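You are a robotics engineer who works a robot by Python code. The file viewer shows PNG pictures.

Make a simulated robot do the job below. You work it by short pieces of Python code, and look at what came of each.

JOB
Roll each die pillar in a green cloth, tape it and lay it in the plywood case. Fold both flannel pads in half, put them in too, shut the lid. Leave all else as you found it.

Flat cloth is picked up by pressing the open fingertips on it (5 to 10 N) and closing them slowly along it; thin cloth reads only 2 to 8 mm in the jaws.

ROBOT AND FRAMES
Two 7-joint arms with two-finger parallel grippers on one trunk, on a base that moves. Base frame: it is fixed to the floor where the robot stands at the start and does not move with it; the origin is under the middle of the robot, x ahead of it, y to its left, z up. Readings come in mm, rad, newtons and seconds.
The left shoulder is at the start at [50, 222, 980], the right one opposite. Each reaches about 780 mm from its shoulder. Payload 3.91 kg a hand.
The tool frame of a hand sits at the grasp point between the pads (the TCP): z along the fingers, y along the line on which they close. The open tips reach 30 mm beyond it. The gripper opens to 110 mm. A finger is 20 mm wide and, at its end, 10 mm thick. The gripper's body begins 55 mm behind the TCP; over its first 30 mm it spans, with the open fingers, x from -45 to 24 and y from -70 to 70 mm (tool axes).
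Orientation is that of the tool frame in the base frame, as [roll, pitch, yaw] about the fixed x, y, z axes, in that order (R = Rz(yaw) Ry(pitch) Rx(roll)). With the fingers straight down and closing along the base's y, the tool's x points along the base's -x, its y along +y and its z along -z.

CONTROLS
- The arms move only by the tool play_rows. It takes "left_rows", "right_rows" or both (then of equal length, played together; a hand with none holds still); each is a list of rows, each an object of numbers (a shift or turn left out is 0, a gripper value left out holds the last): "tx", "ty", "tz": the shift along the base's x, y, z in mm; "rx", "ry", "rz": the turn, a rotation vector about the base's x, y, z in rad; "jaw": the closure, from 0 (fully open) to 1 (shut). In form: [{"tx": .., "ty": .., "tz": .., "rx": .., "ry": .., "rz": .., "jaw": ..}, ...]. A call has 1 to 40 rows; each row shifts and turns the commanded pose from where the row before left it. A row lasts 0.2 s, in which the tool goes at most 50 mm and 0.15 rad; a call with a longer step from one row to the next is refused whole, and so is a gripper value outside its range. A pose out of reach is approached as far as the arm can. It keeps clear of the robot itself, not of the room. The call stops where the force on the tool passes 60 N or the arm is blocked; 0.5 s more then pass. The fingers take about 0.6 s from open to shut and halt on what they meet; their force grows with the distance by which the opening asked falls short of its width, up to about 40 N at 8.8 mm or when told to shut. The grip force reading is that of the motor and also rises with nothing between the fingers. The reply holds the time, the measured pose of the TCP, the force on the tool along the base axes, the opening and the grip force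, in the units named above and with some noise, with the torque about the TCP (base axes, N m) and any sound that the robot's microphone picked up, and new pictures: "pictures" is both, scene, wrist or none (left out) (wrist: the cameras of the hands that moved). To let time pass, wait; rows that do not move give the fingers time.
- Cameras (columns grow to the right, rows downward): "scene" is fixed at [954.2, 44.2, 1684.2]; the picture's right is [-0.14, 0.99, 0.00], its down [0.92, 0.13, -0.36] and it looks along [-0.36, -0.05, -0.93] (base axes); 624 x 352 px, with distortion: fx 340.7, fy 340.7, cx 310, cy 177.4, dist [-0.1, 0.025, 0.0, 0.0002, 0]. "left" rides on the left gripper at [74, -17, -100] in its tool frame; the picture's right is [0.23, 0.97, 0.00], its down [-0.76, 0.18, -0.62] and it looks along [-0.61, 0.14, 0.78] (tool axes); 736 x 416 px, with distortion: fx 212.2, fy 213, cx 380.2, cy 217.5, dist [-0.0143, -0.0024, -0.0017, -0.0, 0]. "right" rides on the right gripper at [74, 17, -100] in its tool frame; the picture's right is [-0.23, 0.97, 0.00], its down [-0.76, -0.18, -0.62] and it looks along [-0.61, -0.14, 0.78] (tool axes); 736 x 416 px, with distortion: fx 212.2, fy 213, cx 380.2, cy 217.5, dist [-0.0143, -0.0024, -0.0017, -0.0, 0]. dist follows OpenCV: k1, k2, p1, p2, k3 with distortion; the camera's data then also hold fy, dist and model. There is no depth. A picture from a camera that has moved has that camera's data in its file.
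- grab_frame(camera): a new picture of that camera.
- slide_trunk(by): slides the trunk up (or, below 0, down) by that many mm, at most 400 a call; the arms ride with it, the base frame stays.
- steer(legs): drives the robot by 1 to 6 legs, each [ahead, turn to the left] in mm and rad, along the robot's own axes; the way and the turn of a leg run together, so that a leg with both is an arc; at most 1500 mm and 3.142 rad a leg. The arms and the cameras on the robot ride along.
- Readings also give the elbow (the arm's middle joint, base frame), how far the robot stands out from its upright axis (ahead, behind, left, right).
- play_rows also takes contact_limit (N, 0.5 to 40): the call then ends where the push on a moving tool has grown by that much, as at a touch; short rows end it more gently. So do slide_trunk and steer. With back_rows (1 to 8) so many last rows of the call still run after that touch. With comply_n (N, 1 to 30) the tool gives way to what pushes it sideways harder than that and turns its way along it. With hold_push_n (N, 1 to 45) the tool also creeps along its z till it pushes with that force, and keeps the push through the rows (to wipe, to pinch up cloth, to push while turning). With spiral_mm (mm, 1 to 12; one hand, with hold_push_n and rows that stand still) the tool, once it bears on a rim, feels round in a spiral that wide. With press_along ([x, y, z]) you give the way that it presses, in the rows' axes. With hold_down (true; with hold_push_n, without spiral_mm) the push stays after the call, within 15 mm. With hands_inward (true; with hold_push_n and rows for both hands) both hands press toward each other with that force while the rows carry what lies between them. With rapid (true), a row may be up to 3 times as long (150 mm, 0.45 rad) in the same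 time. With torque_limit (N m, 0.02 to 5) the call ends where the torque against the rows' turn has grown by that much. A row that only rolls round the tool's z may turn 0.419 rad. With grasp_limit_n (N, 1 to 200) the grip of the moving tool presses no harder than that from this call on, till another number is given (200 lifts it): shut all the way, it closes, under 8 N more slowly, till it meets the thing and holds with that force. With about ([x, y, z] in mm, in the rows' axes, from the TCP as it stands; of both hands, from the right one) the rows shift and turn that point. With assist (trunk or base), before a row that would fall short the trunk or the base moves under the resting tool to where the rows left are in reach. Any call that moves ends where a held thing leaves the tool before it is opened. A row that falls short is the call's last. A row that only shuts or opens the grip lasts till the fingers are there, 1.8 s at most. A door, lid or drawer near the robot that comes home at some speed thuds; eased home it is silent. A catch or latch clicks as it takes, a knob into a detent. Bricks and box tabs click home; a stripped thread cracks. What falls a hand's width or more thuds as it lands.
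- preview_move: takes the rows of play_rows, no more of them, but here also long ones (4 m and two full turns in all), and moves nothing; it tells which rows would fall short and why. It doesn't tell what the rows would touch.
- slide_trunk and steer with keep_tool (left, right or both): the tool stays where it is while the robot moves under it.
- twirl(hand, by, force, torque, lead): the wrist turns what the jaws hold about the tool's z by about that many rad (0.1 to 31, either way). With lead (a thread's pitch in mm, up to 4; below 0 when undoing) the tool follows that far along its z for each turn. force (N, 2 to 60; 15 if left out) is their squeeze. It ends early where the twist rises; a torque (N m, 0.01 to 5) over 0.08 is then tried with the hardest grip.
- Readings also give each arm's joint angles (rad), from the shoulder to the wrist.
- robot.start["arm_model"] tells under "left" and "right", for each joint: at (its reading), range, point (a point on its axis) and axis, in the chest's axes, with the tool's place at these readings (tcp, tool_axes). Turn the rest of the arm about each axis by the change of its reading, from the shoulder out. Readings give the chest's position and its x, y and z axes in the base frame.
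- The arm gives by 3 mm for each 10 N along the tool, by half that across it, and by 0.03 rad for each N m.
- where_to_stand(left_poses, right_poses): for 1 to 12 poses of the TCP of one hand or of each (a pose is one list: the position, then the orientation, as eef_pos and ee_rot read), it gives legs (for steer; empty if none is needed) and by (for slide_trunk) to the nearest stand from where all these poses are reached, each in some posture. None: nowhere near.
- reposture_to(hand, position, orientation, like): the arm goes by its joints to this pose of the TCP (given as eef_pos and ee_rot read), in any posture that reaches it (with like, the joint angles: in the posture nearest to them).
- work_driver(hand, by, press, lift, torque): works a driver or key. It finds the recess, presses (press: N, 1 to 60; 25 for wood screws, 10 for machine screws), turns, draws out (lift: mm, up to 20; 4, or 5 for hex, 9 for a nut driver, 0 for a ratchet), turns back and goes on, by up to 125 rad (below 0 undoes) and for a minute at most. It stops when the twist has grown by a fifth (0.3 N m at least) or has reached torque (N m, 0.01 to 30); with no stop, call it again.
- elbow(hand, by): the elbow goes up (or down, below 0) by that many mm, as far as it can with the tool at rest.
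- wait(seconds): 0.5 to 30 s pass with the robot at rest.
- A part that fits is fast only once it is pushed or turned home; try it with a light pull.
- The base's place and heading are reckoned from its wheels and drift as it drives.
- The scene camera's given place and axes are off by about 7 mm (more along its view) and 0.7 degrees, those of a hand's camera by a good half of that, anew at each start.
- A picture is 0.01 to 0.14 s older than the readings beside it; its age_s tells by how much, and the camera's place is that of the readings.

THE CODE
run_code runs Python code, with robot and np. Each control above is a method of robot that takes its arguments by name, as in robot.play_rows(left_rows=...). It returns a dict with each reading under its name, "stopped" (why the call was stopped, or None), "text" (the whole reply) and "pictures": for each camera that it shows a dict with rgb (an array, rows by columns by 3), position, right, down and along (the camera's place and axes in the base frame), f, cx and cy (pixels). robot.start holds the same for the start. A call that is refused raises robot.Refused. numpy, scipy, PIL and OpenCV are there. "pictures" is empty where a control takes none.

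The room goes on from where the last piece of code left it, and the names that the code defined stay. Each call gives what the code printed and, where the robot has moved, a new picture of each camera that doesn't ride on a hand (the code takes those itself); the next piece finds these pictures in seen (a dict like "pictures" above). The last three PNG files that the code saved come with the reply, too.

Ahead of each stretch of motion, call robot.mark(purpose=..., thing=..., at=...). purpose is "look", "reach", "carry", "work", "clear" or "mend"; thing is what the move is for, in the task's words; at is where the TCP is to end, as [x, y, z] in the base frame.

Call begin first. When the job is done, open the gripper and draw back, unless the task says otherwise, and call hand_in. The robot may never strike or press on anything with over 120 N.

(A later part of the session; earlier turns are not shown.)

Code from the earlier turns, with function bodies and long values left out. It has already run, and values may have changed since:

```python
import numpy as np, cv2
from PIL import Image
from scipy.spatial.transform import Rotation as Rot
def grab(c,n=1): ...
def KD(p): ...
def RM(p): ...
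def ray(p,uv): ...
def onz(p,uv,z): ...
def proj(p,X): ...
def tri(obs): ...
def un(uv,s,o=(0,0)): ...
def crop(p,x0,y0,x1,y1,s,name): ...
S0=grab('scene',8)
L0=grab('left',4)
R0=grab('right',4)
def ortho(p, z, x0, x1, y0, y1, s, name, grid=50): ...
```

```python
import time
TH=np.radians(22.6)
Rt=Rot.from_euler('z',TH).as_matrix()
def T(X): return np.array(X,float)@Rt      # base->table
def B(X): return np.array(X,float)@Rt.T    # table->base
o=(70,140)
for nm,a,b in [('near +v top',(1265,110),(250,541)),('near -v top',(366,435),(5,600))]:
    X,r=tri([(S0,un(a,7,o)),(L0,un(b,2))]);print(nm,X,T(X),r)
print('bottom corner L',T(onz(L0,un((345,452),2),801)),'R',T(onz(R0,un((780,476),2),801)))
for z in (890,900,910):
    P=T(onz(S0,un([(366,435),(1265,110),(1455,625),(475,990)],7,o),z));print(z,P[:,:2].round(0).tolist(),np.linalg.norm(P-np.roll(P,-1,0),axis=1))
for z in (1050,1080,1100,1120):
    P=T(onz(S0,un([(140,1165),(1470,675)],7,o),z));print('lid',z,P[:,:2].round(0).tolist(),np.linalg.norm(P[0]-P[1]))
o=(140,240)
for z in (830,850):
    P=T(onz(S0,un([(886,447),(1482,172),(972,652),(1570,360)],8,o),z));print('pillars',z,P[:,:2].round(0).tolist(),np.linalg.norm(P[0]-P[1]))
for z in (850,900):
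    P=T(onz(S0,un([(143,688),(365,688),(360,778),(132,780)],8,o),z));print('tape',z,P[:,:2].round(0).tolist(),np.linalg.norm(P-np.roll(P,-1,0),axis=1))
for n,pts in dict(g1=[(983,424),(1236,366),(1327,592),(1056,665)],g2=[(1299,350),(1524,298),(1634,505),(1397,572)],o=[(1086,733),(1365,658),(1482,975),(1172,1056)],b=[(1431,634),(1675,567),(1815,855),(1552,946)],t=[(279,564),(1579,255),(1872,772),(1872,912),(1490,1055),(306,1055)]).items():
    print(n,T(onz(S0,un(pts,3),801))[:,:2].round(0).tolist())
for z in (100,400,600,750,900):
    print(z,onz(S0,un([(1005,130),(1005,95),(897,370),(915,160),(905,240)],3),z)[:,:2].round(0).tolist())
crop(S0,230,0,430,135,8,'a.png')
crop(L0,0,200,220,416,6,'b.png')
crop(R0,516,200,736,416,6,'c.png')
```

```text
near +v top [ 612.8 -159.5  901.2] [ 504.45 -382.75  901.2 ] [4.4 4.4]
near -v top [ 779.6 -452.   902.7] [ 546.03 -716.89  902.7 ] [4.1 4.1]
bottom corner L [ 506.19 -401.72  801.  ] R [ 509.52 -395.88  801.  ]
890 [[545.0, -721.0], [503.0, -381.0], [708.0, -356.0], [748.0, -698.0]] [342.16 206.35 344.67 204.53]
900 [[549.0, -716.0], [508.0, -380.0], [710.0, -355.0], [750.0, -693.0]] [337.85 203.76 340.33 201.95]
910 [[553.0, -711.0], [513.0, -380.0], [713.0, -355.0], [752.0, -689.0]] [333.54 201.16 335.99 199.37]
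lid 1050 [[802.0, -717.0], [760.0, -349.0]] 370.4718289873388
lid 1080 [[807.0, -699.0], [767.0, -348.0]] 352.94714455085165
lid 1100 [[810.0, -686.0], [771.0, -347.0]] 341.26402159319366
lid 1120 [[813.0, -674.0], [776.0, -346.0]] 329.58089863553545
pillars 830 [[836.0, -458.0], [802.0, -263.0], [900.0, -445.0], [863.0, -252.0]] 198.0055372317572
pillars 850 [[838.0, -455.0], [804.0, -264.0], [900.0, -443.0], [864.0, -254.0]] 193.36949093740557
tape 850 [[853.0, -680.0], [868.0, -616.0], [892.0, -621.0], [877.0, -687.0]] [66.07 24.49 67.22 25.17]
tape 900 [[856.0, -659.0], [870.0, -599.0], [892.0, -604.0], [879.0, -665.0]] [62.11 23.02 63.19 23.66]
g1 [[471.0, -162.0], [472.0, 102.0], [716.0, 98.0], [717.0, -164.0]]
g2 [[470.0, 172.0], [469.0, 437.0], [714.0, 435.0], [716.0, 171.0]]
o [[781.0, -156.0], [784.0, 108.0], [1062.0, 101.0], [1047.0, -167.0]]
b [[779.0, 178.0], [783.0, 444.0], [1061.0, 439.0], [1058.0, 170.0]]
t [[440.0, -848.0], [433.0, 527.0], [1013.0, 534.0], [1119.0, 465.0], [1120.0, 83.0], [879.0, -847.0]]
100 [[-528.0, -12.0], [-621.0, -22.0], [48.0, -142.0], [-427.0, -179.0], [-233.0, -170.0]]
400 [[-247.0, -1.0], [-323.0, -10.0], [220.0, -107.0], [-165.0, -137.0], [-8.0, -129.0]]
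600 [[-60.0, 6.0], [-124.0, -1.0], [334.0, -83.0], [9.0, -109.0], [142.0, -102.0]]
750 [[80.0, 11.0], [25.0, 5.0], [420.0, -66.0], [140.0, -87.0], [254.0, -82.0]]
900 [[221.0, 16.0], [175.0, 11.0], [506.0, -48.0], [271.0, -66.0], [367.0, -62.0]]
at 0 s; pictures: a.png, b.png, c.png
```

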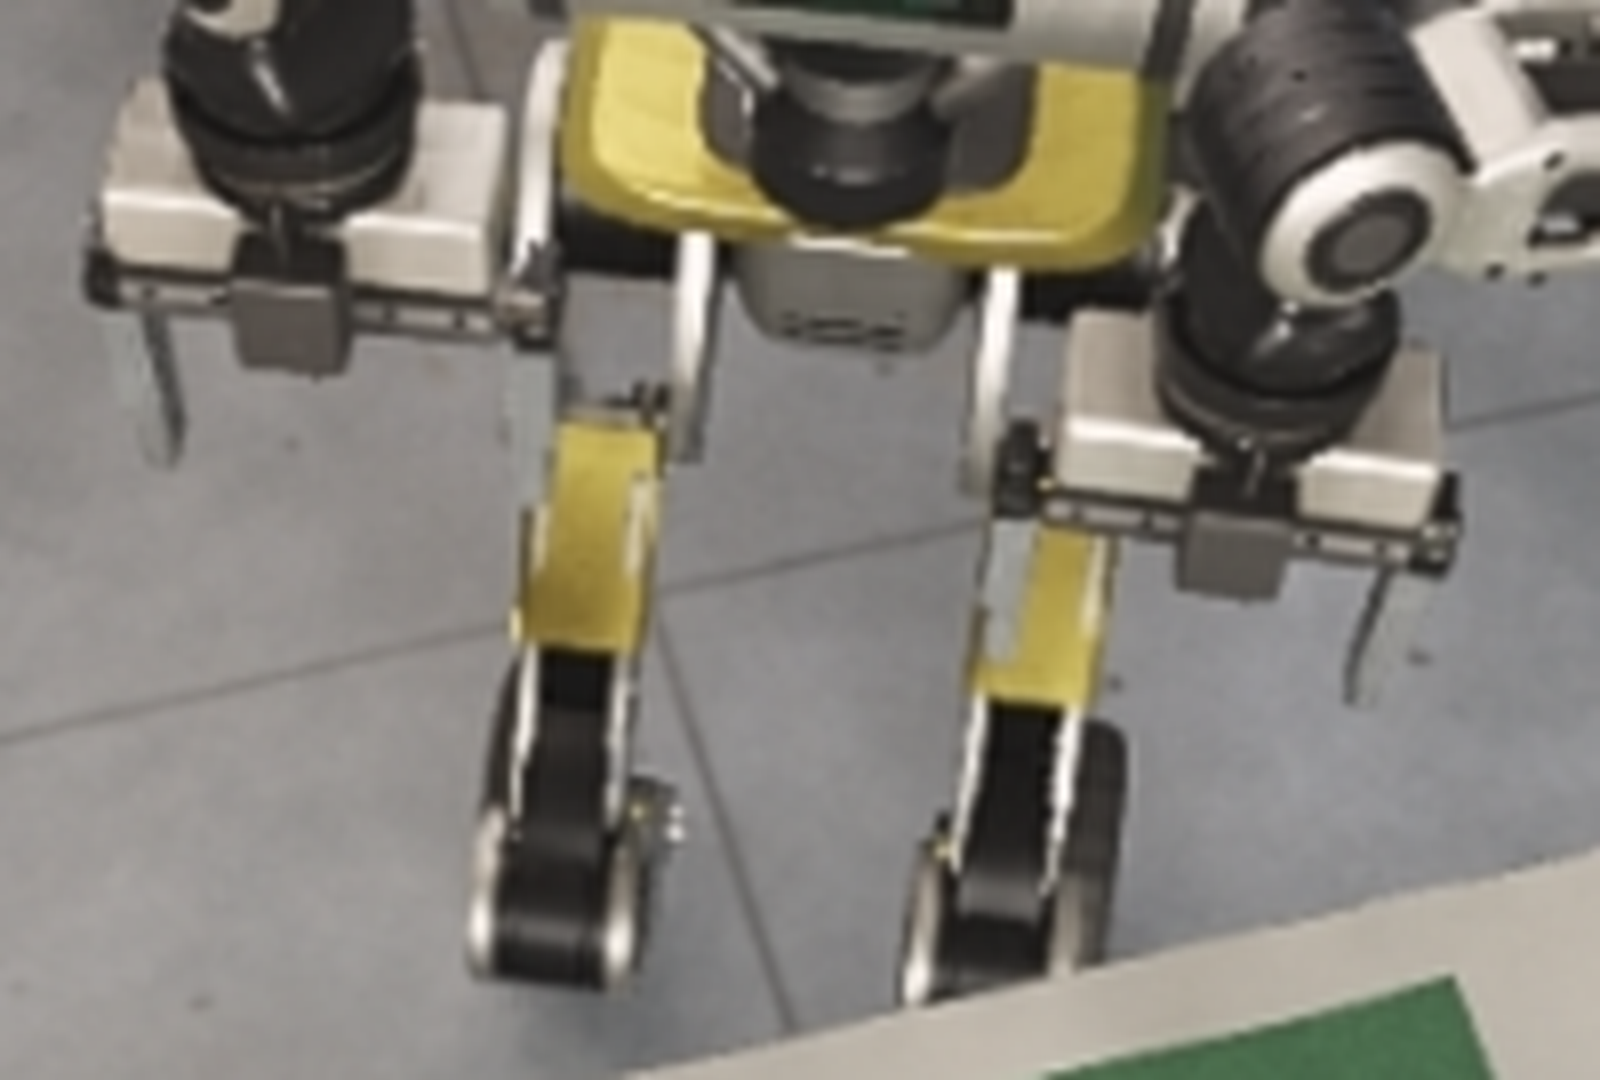

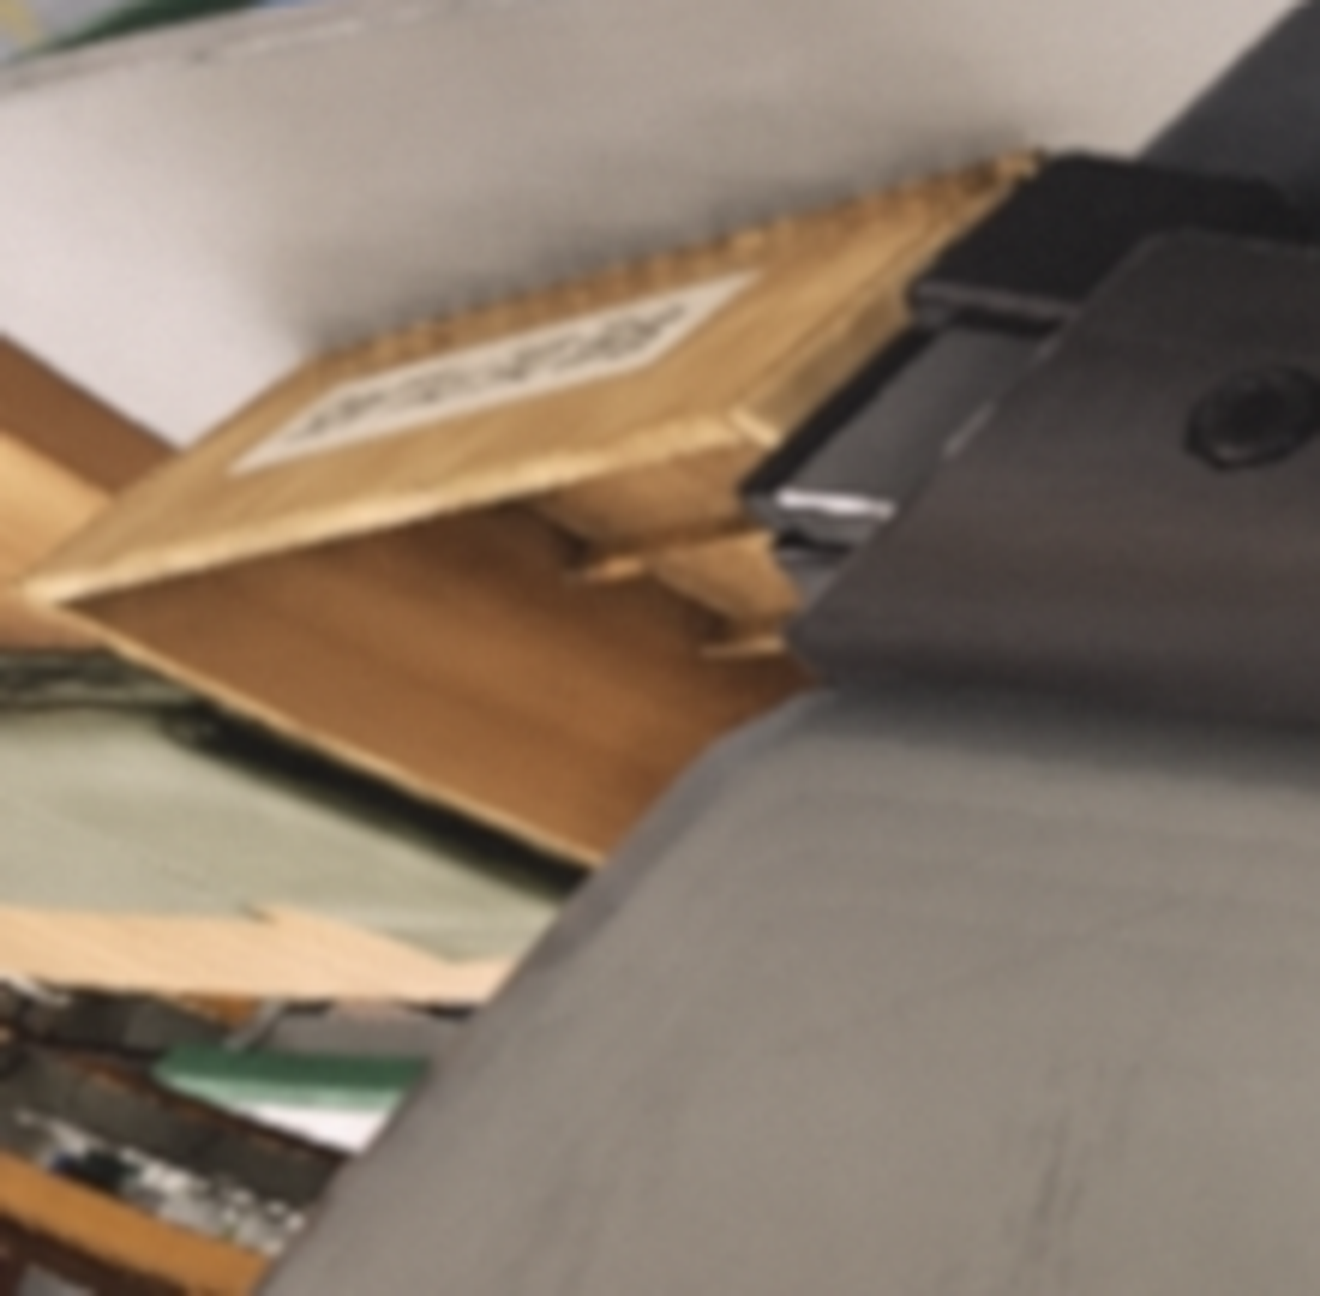

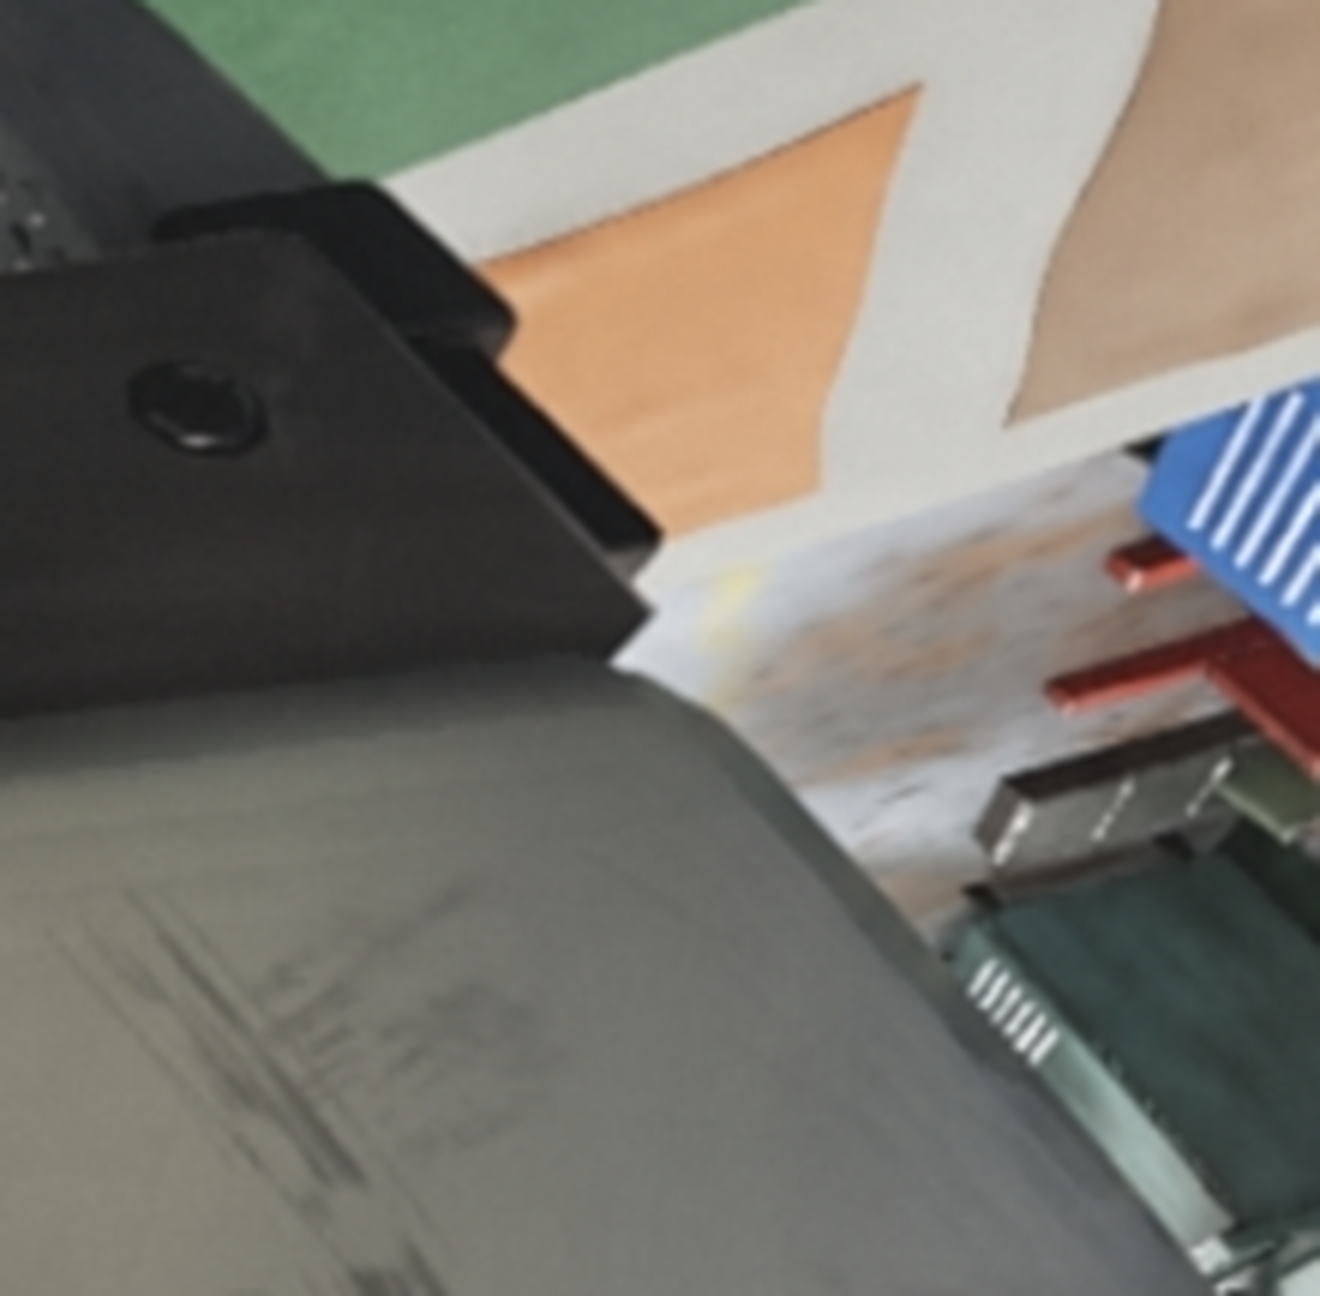

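```python
from scipy.optimize import least_squares
AM=robot.start['arm_model']
def fk(h,q):
    m=AM[h];R=np.eye(3);t=np.zeros(3);pts=[]
    for i in range(7):
        p=np.array(m['point'][i]);a=np.array(m['axis'][i]);a=a/np.linalg.norm(a)
        pts.append(R@p+t)
        Ri=Rot.from_rotvec(a*(q[i]-m['at'][i])).as_matrix()
        t=R@(p-Ri@p)+t;R=R@Ri
    return R@np.array(m['tcp'])+t, R@np.array(m['tool_axes']).T, np.array(pts)
def frame(z,y):
    z=np.array(z,float);z/=np.linalg.norm(z);y=np.array(y,float);y=y-z*(y@z);y/=np.linalg.norm(y)
    return np.c_[np.cross(y,z),y,z]
def eul(R): return Rot.from_matrix(R).as_euler('xyz').tolist()
def Rz(a): return Rot.from_euler('z',a,degrees=True).as_matrix()
def Ry(a): return Rot.from_euler('y',a,degrees=True).as_matrix()
def Rx(a): return Rot.from_euler('x',a,degrees=True).as_matrix()
def ik(h,P,R,q0,w=0.0):
    rg=np.array(AM[h]['range'])
    def f(q):
        p,r,_=fk(h,q)
        return np.r_[p-P,200*Rot.from_matrix(r@R.T).as_rotvec(),0.5*(q-q0)]
    s=least_squares(f,np.clip(q0,rg[:,0]+.04,rg[:,1]-.04),bounds=(rg[:,0]+.03,rg[:,1]-.03))
    return s.x,np.linalg.norm(s.fun[:6])
DN=np.array([0,0,-1.])
RP=frame(DN,[-1,0,0]);LP=frame(DN,[1,0,0])   # cameras outward, closing along u
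key={'left':{
 'pil1':([822,-345,860],Rz(10)@Rx(-30)@LP),
 'pil2':([875,-335,860],Rz(10)@Ry(-15)@Rx(-25)@LP),
 'place':([545,-15,835],Rx(-30)@LP),
 'pinch':([490,40,830],LP),
 'rollend':([720,40,850],LP),
 'cloth2':([590,195,830],LP),
 'orange':([800,40,832],LP),
 'brown':([800,200,832],Rz(30)@Ry(-25)@frame(DN,[0,1,0])),
 'case':([600,-450,890],LP)},
 'right':{
 'pinch':([490,-100,830],RP),
 'rollend':([700,-100,850],RP),
 'tape':([862,-675,890],Rz(85)@frame([np.cos(.5),0,-np.sin(.5)],[0,0,1])),
 'tape_b':([862,-675,890],Rz(85)@frame([np.cos(.5),0,-np.sin(.5)],[0,0,-1])),
 'stick':([650,-30,860],frame([1,0,-1],[0,0,1])),
 'stick_b':([650,-30,860],frame([1,0,-1],[0,0,-1])),
 'case':([620,-620,890],RP)}}
print((Rx(-30)@LP)[:,2],(Ry(-15)@LP)[:,2])
def test(stand,zc=980):
    for h in key:
        for n,(P,R) in key[h].items():
            Rb=Rz(stand[2]);Pc=Rb.T@(np.array(P,float)-[stand[0],stand[1],zc]);Rc=Rb.T@R
            q,e=ik(h,Pc,Rc,np.array(AM[h]['at']))
            pts=fk(h,q)[2]
            w=robot.where_to_stand(**{h+'_poses':[list(Pc+[0,0,980])+eul(Rc)]})
            print(h,n,'err %.0f'%e,q.round(2),'elbow',(Rb@pts[3]+[stand[0],stand[1],zc]).round(0),'|',w.get('legs'),w.get('by'))
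test((275,-330,8))
```

```text
[ 0.   -0.5  -0.87] [ 0.26  0.   -0.97]
left pil1 err 87 [ 1.87  0.19 -1.89  1.55 -1.57  0.73 -2.97] elbow [ 570.  -25. 1062.] | [[75.0, 0.0]] 0.0
left pil2 err 78 [ 2.08 -0.   -2.3   1.43 -1.57  0.4  -2.97] elbow [ 559.  -82. 1115.] | [[0.0, -0.785], [106.1, 0.0], [0.0, 0.785]] 0.0
left place err 148 [ 0.83  0.93 -0.34  2.48 -1.31  1.98 -2.97] elbow [408. 150. 871.] | [] 0.0
left pinch err 140 [ 1.58  1.07 -1.41  2.48 -1.4   1.98 -2.97] elbow [417. 169. 985.] | [] 0.0
left rollend err 162 [ 2.33  0.71 -2.54  2.15 -1.95  1.01 -2.97] elbow [ 447.  106. 1128.] | [] 0.0
left cloth2 err 222 [ 2.24  1.09 -2.54  2.32 -2.11  1.49 -2.97] elbow [ 383.  171. 1059.] | [] 0.0
left orange err 171 [ 2.18  0.64 -2.54  1.9  -2.08  0.81 -2.97] elbow [ 478.   94. 1107.] | [[75.0, 0.0]] 0.0
left brown err 0 [ 1.86  0.95 -1.99  1.17 -1.6   1.11 -2.51] elbow [ 443.  151. 1027.] | [[75.0, 0.0]] 0.0
left case err 24 [ 1.63 -0.29 -1.29  1.5  -1.57  1.83 -2.97] elbow [ 584. -166. 1003.] | [] 0.0
right pinch err 10 [ 1.77 -0.37 -1.57  1.51 -1.38  1.48 -2.7 ] elbow [ 600. -381. 1034.] | [] 100.0
right rollend err 58 [ 1.71 -0.24 -1.55  1.17 -1.57  1.53 -2.97] elbow [ 622. -415. 1020.] | [[150.0, 0.0]] 0.0
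right tape err 9 [ 1.14  0.77 -0.11  0.68 -1.57  1.97 -2.97] elbow [ 585. -719.  909.] | [[0.0, -0.785], [106.1, 0.0], [0.0, 0.785]] 0.0
right tape_b err 77 [ 1.64  0.68 -2.43  0.06 -2.83 -1.97 -2.97] elbow [ 617. -686.  982.] | [[0.0, -0.785], [106.1, 0.0], [0.0, 0.785]] 0.0
right stick err 53 [ 1.64 -0.37 -1.57  1.38 -2.27  1.61  0.24] elbow [ 605. -380.  999.] | [[0.0, -1.571], [-75.0, 0.0], [0.0, 1.571]] 0.0
right stick_b err 53 [ 1.64 -0.37 -1.57  1.38 -2.27  1.61 -2.9 ] elbow [ 605. -380.  999.] | [[0.0, -1.571], [-75.0, 0.0], [0.0, 1.571]] 0.0
right case err 107 [ 1.62  1.22 -1.17  2.47 -1.32  1.98 -2.97] elbow [ 510. -798.  993.] | [] 0.0
at 0 s; pictures: scene
```

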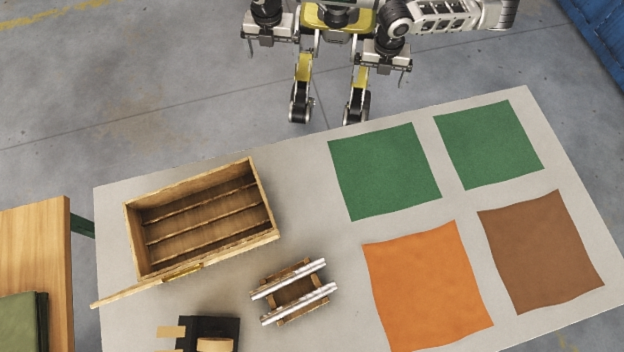

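```python
rng=np.random.default_rng(0)
def ik2(h,P,R,q0,w=0.02):
    rg=np.array(AM[h]['range'])
    def f(q):
        p,r,_=fk(h,q)
        return np.r_[p-P,200*Rot.from_matrix(r@R.T).as_rotvec(),w*(q-q0)]
    s=least_squares(f,np.clip(q0,rg[:,0]+.06,rg[:,1]-.06),bounds=(rg[:,0]+.05,rg[:,1]-.05),max_nfev=60)
    return s.x,np.linalg.norm(s.fun[:6])
def ikbest(h,P,R):
    best=None
    for q7 in (-2,0,2):
        q0=np.array([1.9,.5,-1.5,1.5,-1,1.3,q7]);q,e=ik2(h,P,R,q0,1.0)
        if best is None or e<best[1]-.3: best=(q,e)
    return best
F0=frame(DN,[0,1,0]);F180=frame(DN,[0,-1,0])
LI=RP;RI=LP  # cameras inward
key={'left':{
 'pil1':([822,-345,860],Rz(10)@Rx(-30)@LI),
 'pil2':([880,-335,860],Rz(10)@Ry(-10)@Rx(-25)@LI),
 'place':([545,-15,835],Rx(-30)@LI),
 'pinch':([481,85,830],F180),
 'pinch0':([481,85,830],F0),
 'rollend':([780,-30,850],F180),
 'cloth2':([590,195,830],F180),
 'orange':([800,85,832],F180),
 'brown':([800,200,832],Rz(30)@Ry(-25)@F180),
 'case':([600,-430,890],F180)},
 'right':{
 'pinch':([481,-145,830],F180),
 'pinch0':([481,-145,830],F0),
 'flap':([575,-145,830],F180),
 'orange':([800,-140,832],Ry(-30)@F180),
 'tape':([862,-675,890],Rz(70)@frame([np.cos(.5),0,-np.sin(.5)],[0,0,1])),
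 'tape_b':([862,-675,890],Rz(70)@frame([np.cos(.5),0,-np.sin(.5)],[0,0,-1])),
 'stick':([600,-220,860],frame([1,0,-1],[0,0,1])),
 'stick_b':([600,-220,860],frame([1,0,-1],[0,0,-1])),
 'case':([630,-650,890],F180)}}
def test(stand,zc=980):
    for h in key:
        for n,(P,R) in key[h].items():
            Rb=Rz(stand[2]);Pc=Rb.T@(np.array(P,float)-[stand[0],stand[1],zc]);Rc=Rb.T@R
            q,e=ikbest(h,Pc,Rc)
            pts=fk(h,q)[2]
            w=robot.where_to_stand(**{h+'_poses':[list(Pc+[0,0,980])+eul(Rc)]})
            print(h,n,'err %.0f'%e,q.round(2),'elbow',(Rb@pts[3]+[stand[0],stand[1],zc]).round(0),'|',w.get('legs'),w.get('by'))
test((285,-320,0))
```

```text
left pil1 err 0 [ 1.86  0.27 -1.89  1.26 -0.96  0.98 -0.58] elbow [ 617.  -35. 1056.] | [[75.0, 0.0]] 0.0
left pil2 err 0 [ 1.81  0.17 -1.85  1.03 -1.12  1.04 -0.66] elbow [ 624.  -66. 1045.] | [[75.0, 0.0]] 0.0
left place err 0 [ 1.68  1.82 -1.58  2.3  -1.06  1.41 -1.1 ] elbow [282. 196. 974.] | [] 0.0
left pinch err 0 [ 1.63  2.07 -1.43  2.45 -1.44  1.72  0.38] elbow [210. 173. 976.] | [] 0.0
left pinch0 err 0 [ 1.72  2.07 -1.49  2.45 -1.45  1.76 -2.75] elbow [212. 173. 963.] | [] 0.0
left rollend err 0 [ 2.07  0.82 -2.11  1.51 -1.23  1.43  0.57] elbow [ 529.  109. 1073.] | [] 0.0
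left cloth2 err 0 [ 1.71  1.74 -1.55  1.82 -1.56  1.72  0.08] elbow [305. 199. 976.] | [] 0.0
left orange err 0 [ 1.92  0.94 -2.01  1.23 -1.33  1.5   0.23] elbow [ 516.  132. 1038.] | [[75.0, 0.0]] 0.0
left brown err 0 [ 1.79  1.26 -1.77  1.41 -1.78  1.24  0.71] elbow [443. 180. 999.] | [] 0.0
left case err 0 [ 2.68 -0.35 -2.25  1.6  -0.18  1.    1.03] elbow [ 468. -215. 1220.] | [] 0.0
right pinch err 9 [ 1.84 -0.35 -1.57  1.7  -1.34  1.42  2.04] elbow [ 598. -421. 1051.] | [] 0.0
right pinch0 err 9 [ 1.83 -0.35 -1.57  1.7  -1.34  1.42 -1.1 ] elbow [ 598. -421. 1051.] | [] 0.0
right flap err 0 [ 2.06 -0.35 -1.83  1.45 -1.04  1.24  1.65] elbow [ 579. -422. 1103.] | [] 0.0
right orange err 6 [ 1.61 -0.35 -1.57  0.95 -2.04  1.43  1.33] elbow [ 607. -421.  992.] | [[0.0, -1.571], [-150.0, 0.0], [0.0, 1.571]] 0.0
right tape err 0 [ 1.41  0.94 -1.22  0.83 -0.74  1.44 -2.95] elbow [ 524. -772.  957.] | [[0.0, -0.785], [106.1, 0.0], [0.0, 0.785]] 0.0
right tape_b err 0 [ 1.51  0.96 -1.44  0.83 -0.59  1.4   0.14] elbow [ 522. -774.  972.] | [[0.0, -0.785], [106.1, 0.0], [0.0, 0.785]] 0.0
right stick err 0 [ 1.82 -0.21 -1.63  2.01 -2.04  1.83  0.6 ] elbow [ 614. -462. 1049.] | [] 0.0
right stick_b err 0 [ 2.24 -0.27 -1.82  2.01 -1.76  1.43 -2.4 ] elbow [ 558. -444. 1152.] | [] 0.0
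right case err 0 [ 2.01  1.35 -1.69  2.09 -1.34  1.79  0.76] elbow [ 413. -828. 1014.] | [] 0.0
at 0 s; pictures: scene
```

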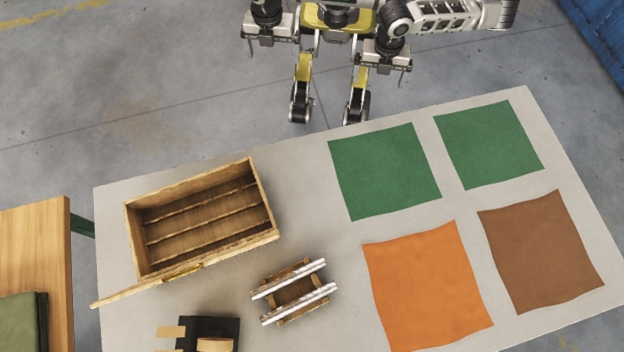

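```python
ST=dict(robot.start)
def pose(h,st=None):
    st=st or ST
    return np.array(st[h+'_eef_pos'],float),Rot.from_euler('xyz',st[h+'_ee_rot']).as_matrix()
def row(dp,rv=(0,0,0),jaw=None):
    r=dict(tx=float(dp[0]),ty=float(dp[1]),tz=float(dp[2]),rx=float(rv[0]),ry=float(rv[1]),rz=float(rv[2]))
    if jaw is not None: r['jaw']=float(jaw)
    return r
def pv(h,n,stand,zc=980):
    P,R=key[h][n]
    Rb=Rz(stand[2]);Pc=Rb.T@(np.array(P,float)-[stand[0],stand[1],zc])+[0,0,980];Rc=Rb.T@R
    p0,R0_=pose(h)
    Rm=Rz(80)@R0_ if h=='left' else Rz(-80)@R0_
    rows=[row((Pc-p0)/2,Rot.from_matrix(Rm@R0_.T).as_rotvec()),row((Pc-p0)/2,Rot.from_matrix(Rc@Rm.T).as_rotvec())]
    r=robot.preview_move(**{h+'_rows':rows})
    print(h,n,Pc.round(0),r['text'])
for n in ['pil1','pil2','orange']: pv('left',n,(285,-320,0))
for n in ['pinch','tape_b','stick']: pv('right',n,(285,-320,0))
```

```text
left pil1 [537. -25. 860.] every row is in reach
left pil2 [595. -15. 860.] every row is in reach
left orange [515. 405. 832.] every row is in reach
right pinch [196. 175. 830.] right hand would fall short: row 2 (row 2: the arm would meet the robot's body; short by 45.0 mm and 0.384 rad; another posture of the arm reaches the last pose; with assist the robot looks for a place from which the rows are in reach)
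right tape_b [ 577. -355.  890.] every row is in reach
right stick [315. 100. 860.] every row is in reach
at 0 s; pictures: scene
```

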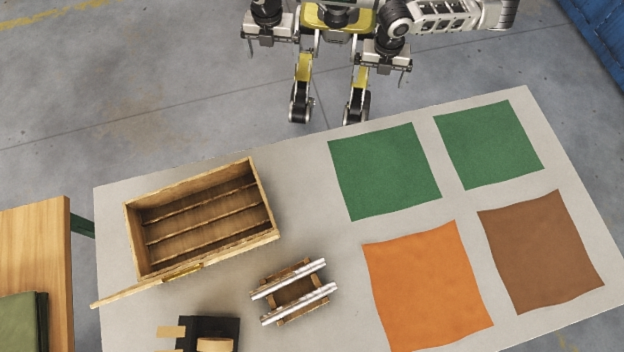

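```python
def tp(head,tilt,up=-1): return Rz(head)@frame([np.cos(np.radians(tilt)),0,-np.sin(np.radians(tilt))],[0,0,up])
key={'left':{
 'pil1':([822,-345,860],Rz(10)@Rx(-30)@LI),
 'pil2':([880,-335,860],Rz(10)@Ry(-15)@Rx(-30)@LI),
 'pinch':([481,85,830],F180),
 'pinchB':([481,-15,830],F180),
 'rollend':([790,-30,850],F180),
 'cloth2':([590,195,830],LI),
 'orange':([800,85,832],Ry(-15)@F180),
 'brown':([800,250,832],Rz(30)@Ry(-30)@F180),
 'case':([600,-430,890],F180)},
 'right':{
 'pinch':([481,-145,830],F180),
 'pinchB':([481,-245,830],F180),
 'flap':([575,-145,830],F180),
 'orange':([800,-140,832],Ry(-30)@F180),
 'tape':([860,-655,890],tp(77,30)),
 'stick':([745,-40,850],tp(5,40)),
 'stickB':([745,-135,850],tp(0,40)),
 'grip':([760,-30,850],Ry(-20)@Rx(20)@RI),
 'case':([630,-650,890],F180)}}
def test(stand,zc=980):
    print('STAND',stand,zc)
    for h in key:
        for n,(P,R) in key[h].items():
            Rb=Rz(stand[2]);Pc=Rb.T@(np.array(P,float)-[stand[0],stand[1],zc]);Rc=Rb.T@R
            q,e=ikbest(h,Pc,Rc)
            pts=fk(h,q)[2]
            print(' ',h,n,Pc[:2].round(0),'err %.0f'%e,q.round(2),'elbow',(Rb@pts[3]+[stand[0],stand[1],zc]).round(0))
test((270,-290,12));test((280,-330,5))
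```

```text
STAND (270, -290, 12) 980
  left pil1 [ 529. -169.] err 0 [ 1.72 -0.23 -1.73  0.66 -0.96  1.19 -0.8 ] elbow [ 567.  -89. 1020.]
  left pil2 [ 587. -171.] err 0 [ 1.68 -0.33 -1.71  0.42 -1.1   1.07 -0.99] elbow [ 564. -118. 1008.]
  left pinch [284. 323.] err 0 [ 1.79  1.55 -1.63  2.37 -1.45  1.69  0.62] elbow [236. 234. 985.]
  left pinchB [264. 225.] err 11 [ 2.02  1.19 -1.86  2.46 -1.33  1.54  1.03] elbow [ 332.  226. 1031.]
  left rollend [563. 146.] err 0 [ 1.97  0.31 -2.15  1.09 -1.02  1.39  0.41] elbow [ 521.   67. 1083.]
  left cloth2 [414. 408.] err 0 [ 1.84  1.31 -1.76  1.73 -1.49  1.63 -1.37] elbow [ 304.  234. 1002.]
  left orange [596. 257.] err 0 [ 1.88  0.65 -2.    1.23 -1.34  1.19  0.31] elbow [ 471.  149. 1048.]
  left brown [631. 418.] err 0 [ 1.77  0.86 -1.87  1.12 -1.69  1.05  0.64] elbow [ 430.  189. 1015.]
  left case [ 294. -206.] err 13 [ 1.96 -0.35 -1.57  1.32 -1.19  1.49  1.45] elbow [ 545. -128. 1083.]
  right pinch [237.  98.] err 0 [ 2.43 -0.23 -1.96  1.9  -0.76  0.89  1.87] elbow [ 535. -372. 1190.]
  right pinchB [216.   0.] err 0 [ 2.55  0.01 -2.05  2.28 -0.82  0.75  1.89] elbow [ 532. -445. 1222.]
  right flap [328.  78.] err 0 [ 2.19 -0.08 -2.01  1.72 -0.95  1.08  1.71] elbow [ 596. -404. 1145.]
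  right orange [550.  37.] err 0 [ 1.67  0.03 -1.65  1.28 -1.98  1.48  1.5 ] elbow [ 653. -424. 1007.]
  right tape [ 501. -480.] err 0 [ 1.55  1.2  -1.5   0.77 -0.56  1.57  0.03] elbow [ 546. -734.  978.]
  right stick [517. 146.] err 0 [ 1.92 -0.35 -1.99  1.22 -1.96  1.31 -2.89] elbow [ 594. -326. 1065.]
  right stickB [497.  53.] err 0 [ 2.08 -0.14 -2.1   1.63 -1.92  1.29 -2.65] elbow [ 607. -386. 1115.]
  right grip [533. 152.] err 0 [ 1.86 -0.17 -1.89  1.07 -1.43  1.   -0.15] elbow [ 624. -371. 1058.]
  right case [ 277. -427.] err 0 [ 1.84  1.72 -1.44  2.12 -1.39  1.93  0.63] elbow [ 402. -793.  976.]
STAND (280, -330, 5) 980
  left pil1 [539. -62.] err 0 [ 1.81  0.15 -1.84  1.11 -0.94  1.05 -0.67] elbow [ 597.  -53. 1046.]
  left pil2 [597. -57.] err 0 [ 1.78  0.12 -1.83  1.   -1.13  0.93 -0.76] elbow [ 601.  -64. 1036.]
  left pinch [236. 396.] err 0 [ 1.68  1.89 -1.48  2.37 -1.46  1.72  0.4 ] elbow [211. 177. 974.]
  left pinchB [228. 296.] err 27 [ 1.81  1.58 -1.61  2.46 -1.33  1.72  0.82] elbow [301. 194. 983.]
  left rollend [534. 254.] err 0 [ 2.04  0.62 -2.17  1.31 -1.12  1.39  0.44] elbow [ 525.   75. 1084.]
  left cloth2 [355. 496.] err 0 [ 1.76  1.57 -1.63  1.72 -1.55  1.7  -1.5 ] elbow [304. 194. 983.]
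  left orange [554. 368.] err 0 [ 1.86  0.97 -1.89  1.36 -1.47  1.27  0.29] elbow [ 469.  144. 1026.]
  left brown [569. 532.] err 0 [ 1.77  1.12 -1.83  1.17 -1.72  1.08  0.54] elbow [ 431.  167. 1004.]
  left case [ 310. -128.] err 0 [ 2.61 -0.35 -2.17  1.55 -0.29  1.04  1.06] elbow [ 468. -209. 1211.]
  right pinch [216. 167.] err 0 [ 1.98 -0.35 -1.67  1.66 -1.19  1.31  2.03] elbow [ 588. -405. 1088.]
  right pinchB [208.  67.] err 0 [ 2.85 -0.34 -2.09  2.08 -0.16  0.64  1.3 ] elbow [ 428. -424. 1240.]
  right flap [310. 159.] err 0 [ 2.21 -0.35 -1.99  1.46 -0.81  1.1   1.57] elbow [ 561. -408. 1137.]
  right orange [535. 144.] err 0 [ 1.83 -0.34 -1.92  0.93 -1.64  1.26  1.41] elbow [ 605. -407. 1043.]
  right tape [ 549. -374.] err 0 [ 1.54  1.04 -1.48  0.9  -0.58  1.44  0.12] elbow [ 537. -779.  976.]
  right stick [489. 248.] err 48 [ 1.69 -0.35 -1.73  1.26 -2.33  1.33 -2.95] elbow [ 609. -403. 1009.]
  right stickB [480. 154.] err 0 [ 1.95 -0.35 -1.96  1.35 -1.97  1.36 -2.81] elbow [ 594. -405. 1074.]
  right grip [504. 257.] err 24 [ 1.65 -0.35 -1.57  0.91 -1.76  1.1  -0.23] elbow [ 609. -403. 1002.]
  right case [ 321. -349.] err 0 [ 1.95  1.46 -1.6   2.14 -1.34  1.84  0.8 ] elbow [ 424. -835.  999.]
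at 0 s; pictures: none, as the robot has not moved
```

```python
def simlegs(s,legs,n=20):
    x,y,h=s;out=[]
    for L,a in legs:
        for i in range(n):
            h+=a/n/2;x+=L/n*np.cos(h);y+=L/n*np.sin(h);h+=a/n/2;out.append((x,y,h))
    return np.array(out)
s0=(*T([0.9,2.2,0])[:2],-TH-0.001)
goal=(265,-305,np.radians(7))
def f(p):
    e=simlegs(s0,[(70,p[0]),(p[1],0),(170,p[2])])[-1];return [e[0]-goal[0],e[1]-goal[1],300*(e[2]-goal[2])]
p=least_squares(f,[-.6,200,1.1]).x
legs=[[70.,float(p[0])],[float(p[1]),0.],[170.,float(p[2])]];print(legs)
tr=simlegs(s0,legs)
print('max u of hip corner',max(x+105*np.cos(h)+abs(135*np.sin(h)) for x,y,h in tr))
def upd(r):
    global ST
    ST.update({k:v for k,v in r.items() if k!='pictures'});return r
def show(r,hands=('left','right')):
    print('stopped:',r['stopped'],'t',r.get('time'))
    for h in hands:
        if h+'_eef_pos' in r:
            P,R=pose(h,r);print(h,'T',T(P).round(1),'z',T(R[:,2]).round(3),'y',T(R[:,1]).round(3),'F',T(r[h+'_force']).round(1),'gap',r[h+'_finger_gap'],'gf',r[h+'_gripper_force'],'q',r.get(h+'_joint angles'),'el',T(r[h+'_elbow']).round(0))
robot.mark(purpose='reach',thing='first die pillar',at=B([822,-345,860]).tolist())
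r=upd(robot.steer(legs=legs));print(r['text']);show(r)
```

```text
[[70.0, -0.769186926135935], [195.627438811954, 0.0], [170.0, 1.2868043847262558]]
max u of hip corner 385.66970728203347
time: 6.7
left_eef_pos: [632.3, 126.6, 977.4]
left_ee_rot: [-3.142, 0.0, -2.627]
left_force: [0.1, 0.4, 0.9]
left_moment: [-0.03, 0.13, -0.02]
left_finger_gap: 109.9
left_gripper_force: 0.1
left_joint angles: [2.18, 0.682, -1.682, 1.838, -1.044, 1.712, -1.974]
left_elbow: [397.0, 285.0, 1117.0]
right_eef_pos: [769.5, -113.7, 1030.8]
right_ee_rot: [3.136, 0.003, -2.63]
right_force: [0.8, 1.2, 0.7]
right_moment: [-0.12, 0.16, -0.16]
right_finger_gap: 109.9
right_gripper_force: 0.0
right_joint angles: [2.405, 0.604, -1.841, 1.696, -0.874, 1.712, -2.089]
right_elbow: [752.0, -398.0, 1166.0]
trunk travel left (down, up): [-222.0, 261.0]
robot x, y, heading: [367.1, -181.0, 0.51]
stands out: [430.0, 290.0, 460.0, 440.0]
chest position: [371.3, -181.6, 979.6]
chest axes: [[0.8715, 0.4905, 0.0001], [-0.4905, 0.8715, -0.0003], [-0.0002, 0.0002, 1.0]]
stopped: None t 6.7
left T [ 632.4 -126.1  977.4] z [-0.  0. -1.] y [-0.12  0.99  0.  ] F [0.2 0.3 0.9] gap 109.9 gf 0.1 q [2.18, 0.682, -1.682, 1.838, -1.044, 1.712, -1.974] el [ 476.  111. 1117.]
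right T [ 666.7 -400.7 1030.8] z [ 0.    0.01 -1.  ] y [-0.12  0.99  0.01] F [1.2 0.8 0.7] gap 109.9 gf 0.0 q [2.405, 0.604, -1.841, 1.696, -0.874, 1.712, -2.089] el [ 541. -656. 1166.]
at 7 s; pictures: scene
```

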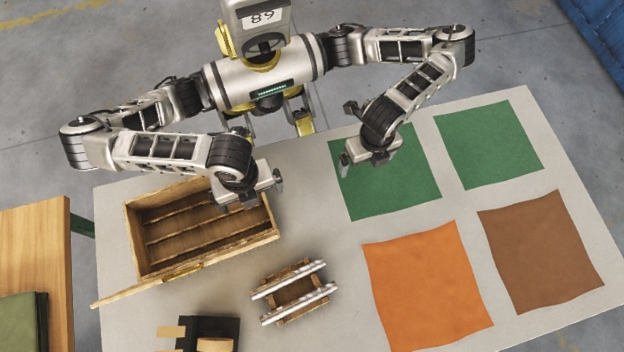

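```python
S1=grab('scene',6);L1=grab('left',4);R1=grab('right',4)
def save(p,name,s=2):
    im=Image.fromarray(p['rgb']);im.resize((im.width*s,im.height*s),Image.LANCZOS).save(name)
save(S1,'a.png',3);save(L1,'b.png');save(R1,'c.png')
```

```text
at 7 s; pictures: a.png, b.png, c.png
```

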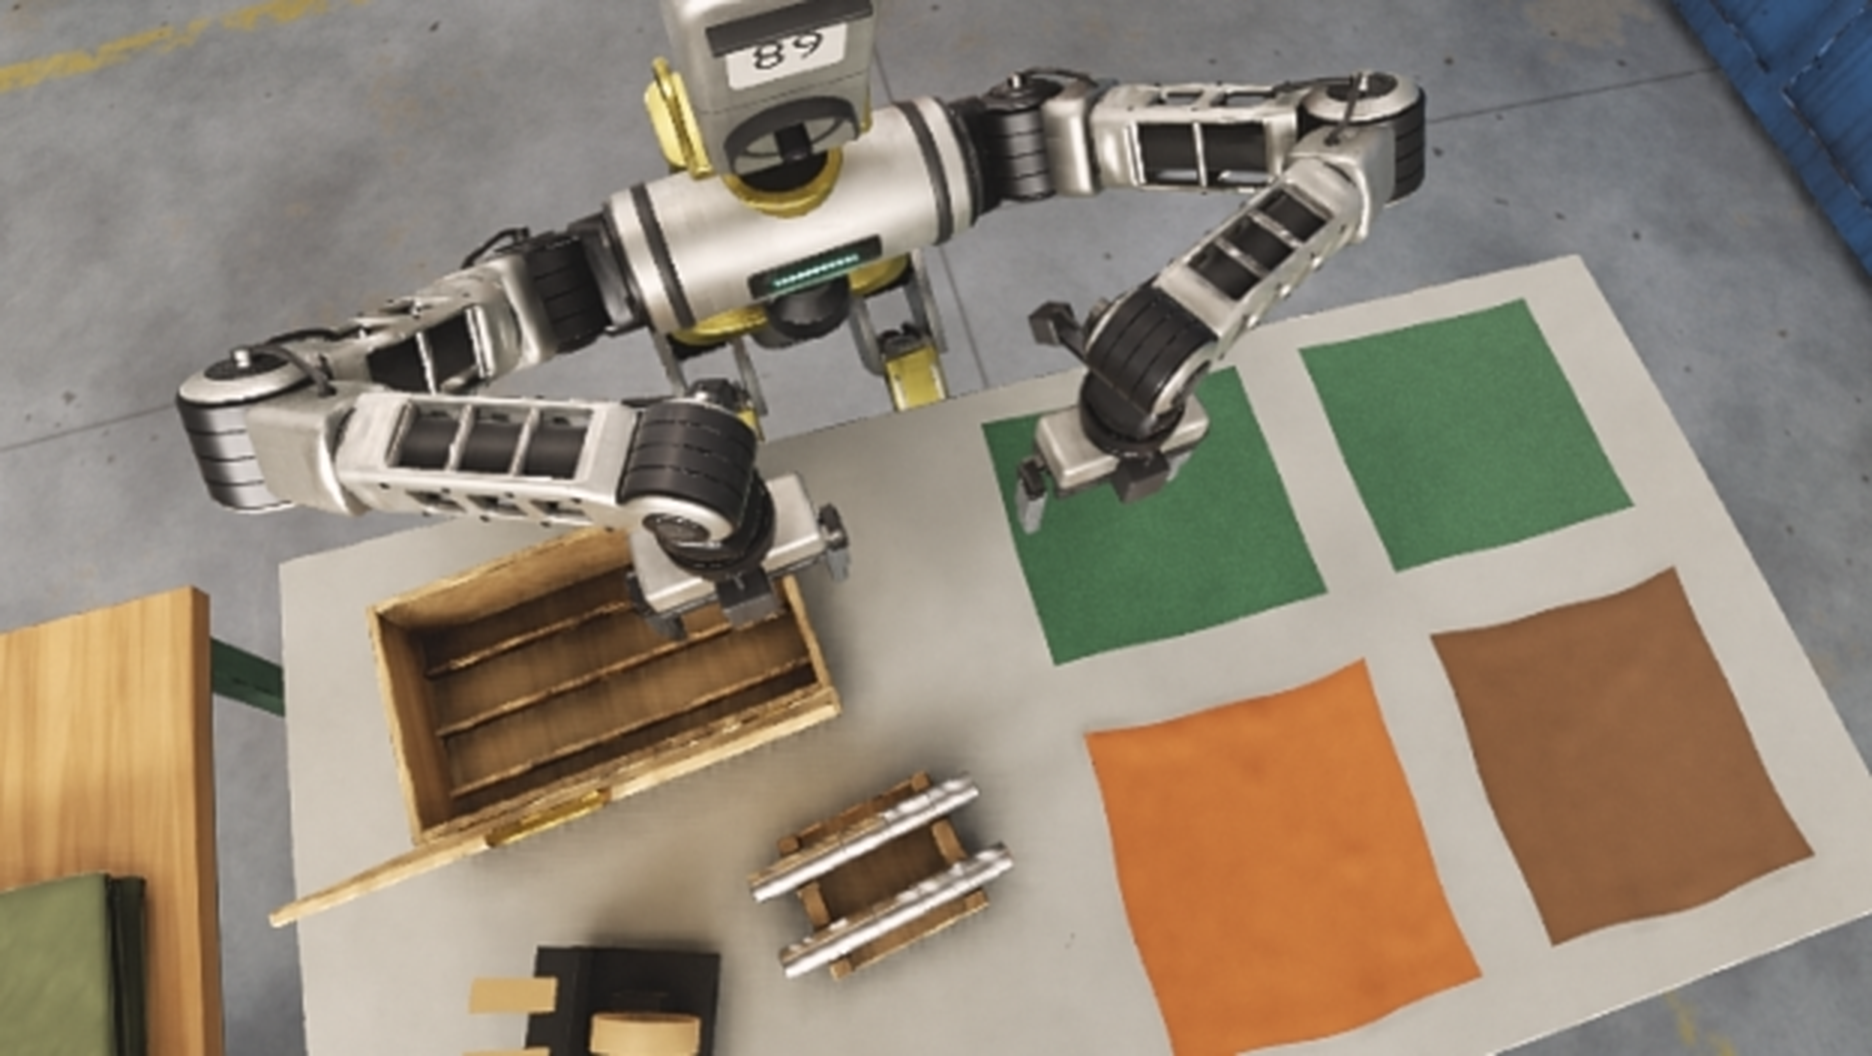

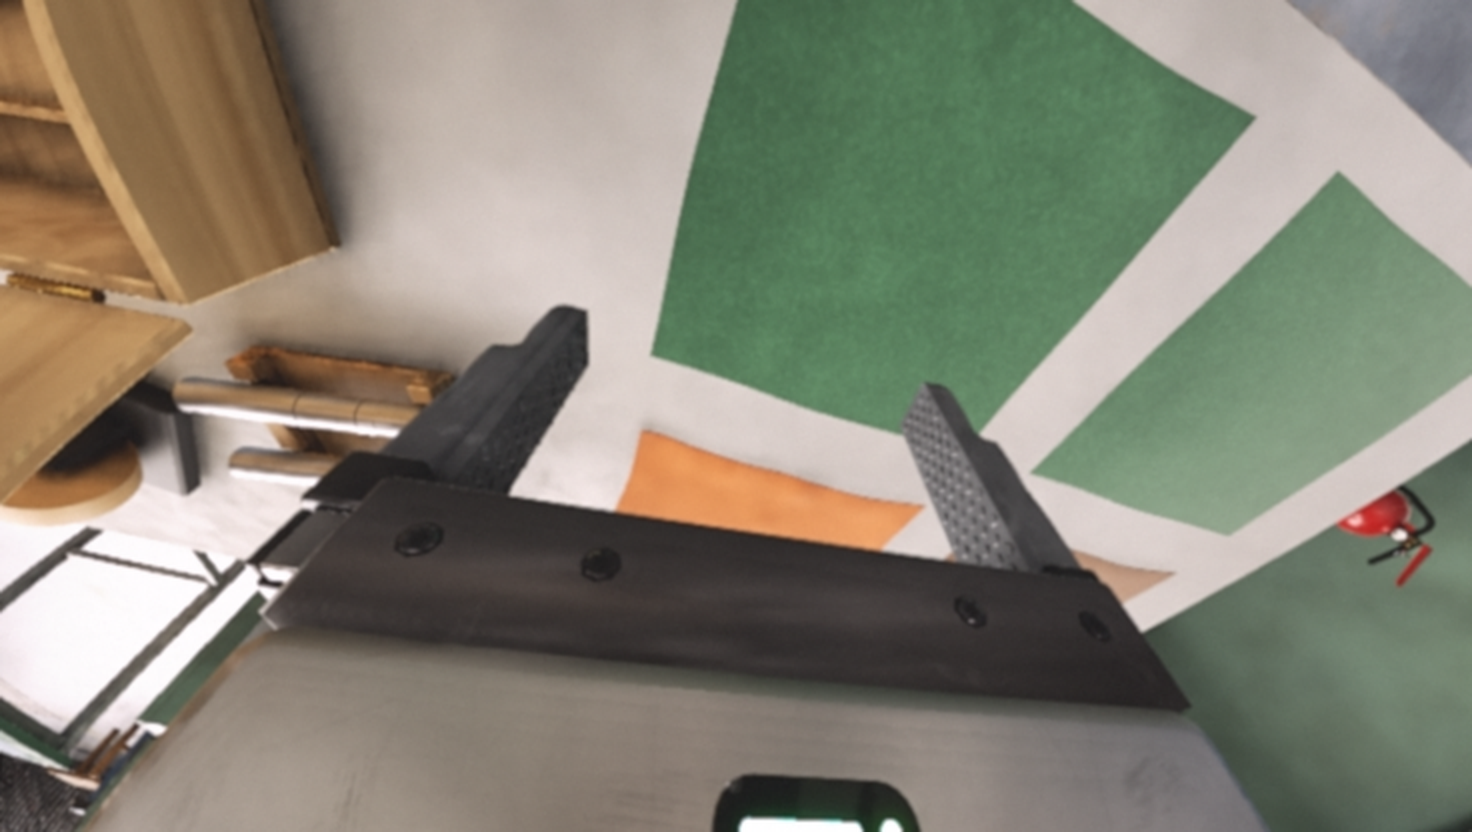

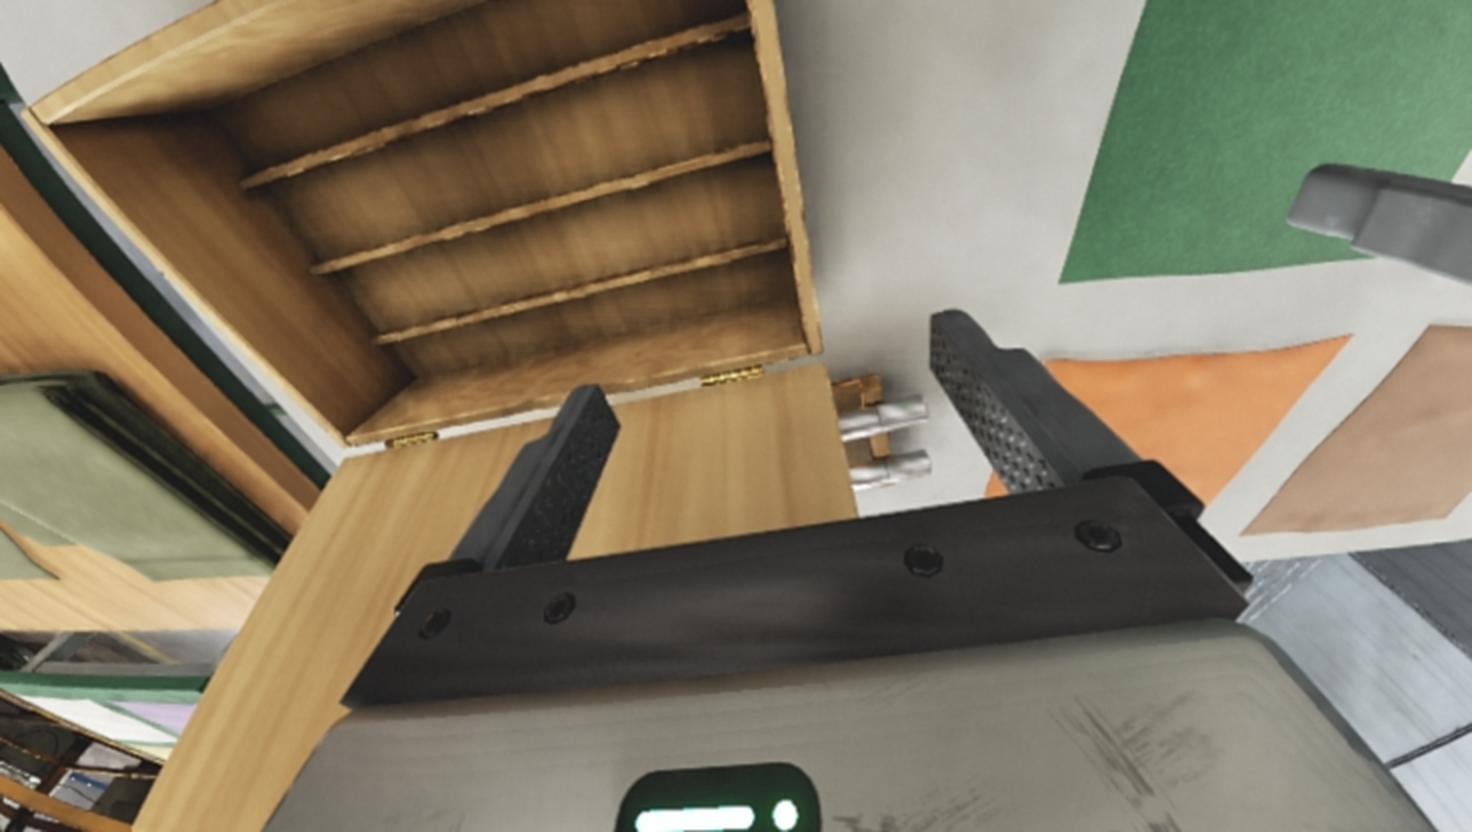

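```python
def undist(p,name,s=1.6):
    K,D=KD(p);K2=K.copy();K2[:2]*=s;K2[0,2]+=100;K2[1,2]+=50
    m=cv2.initUndistortRectifyMap(K,D,None,K2,(int(736*s)+200,int(416*s)+100),cv2.CV_32FC1)
    Image.fromarray(cv2.remap(p['rgb'],*m,cv2.INTER_CUBIC)).save(name)
undist(R1,'a.png')
crop(L1,0,100,260,290,7,'b.png')
crop(R1,340,140,520,270,8,'c.png')
```

```text
at 7 s; pictures: a.png, b.png, c.png
```

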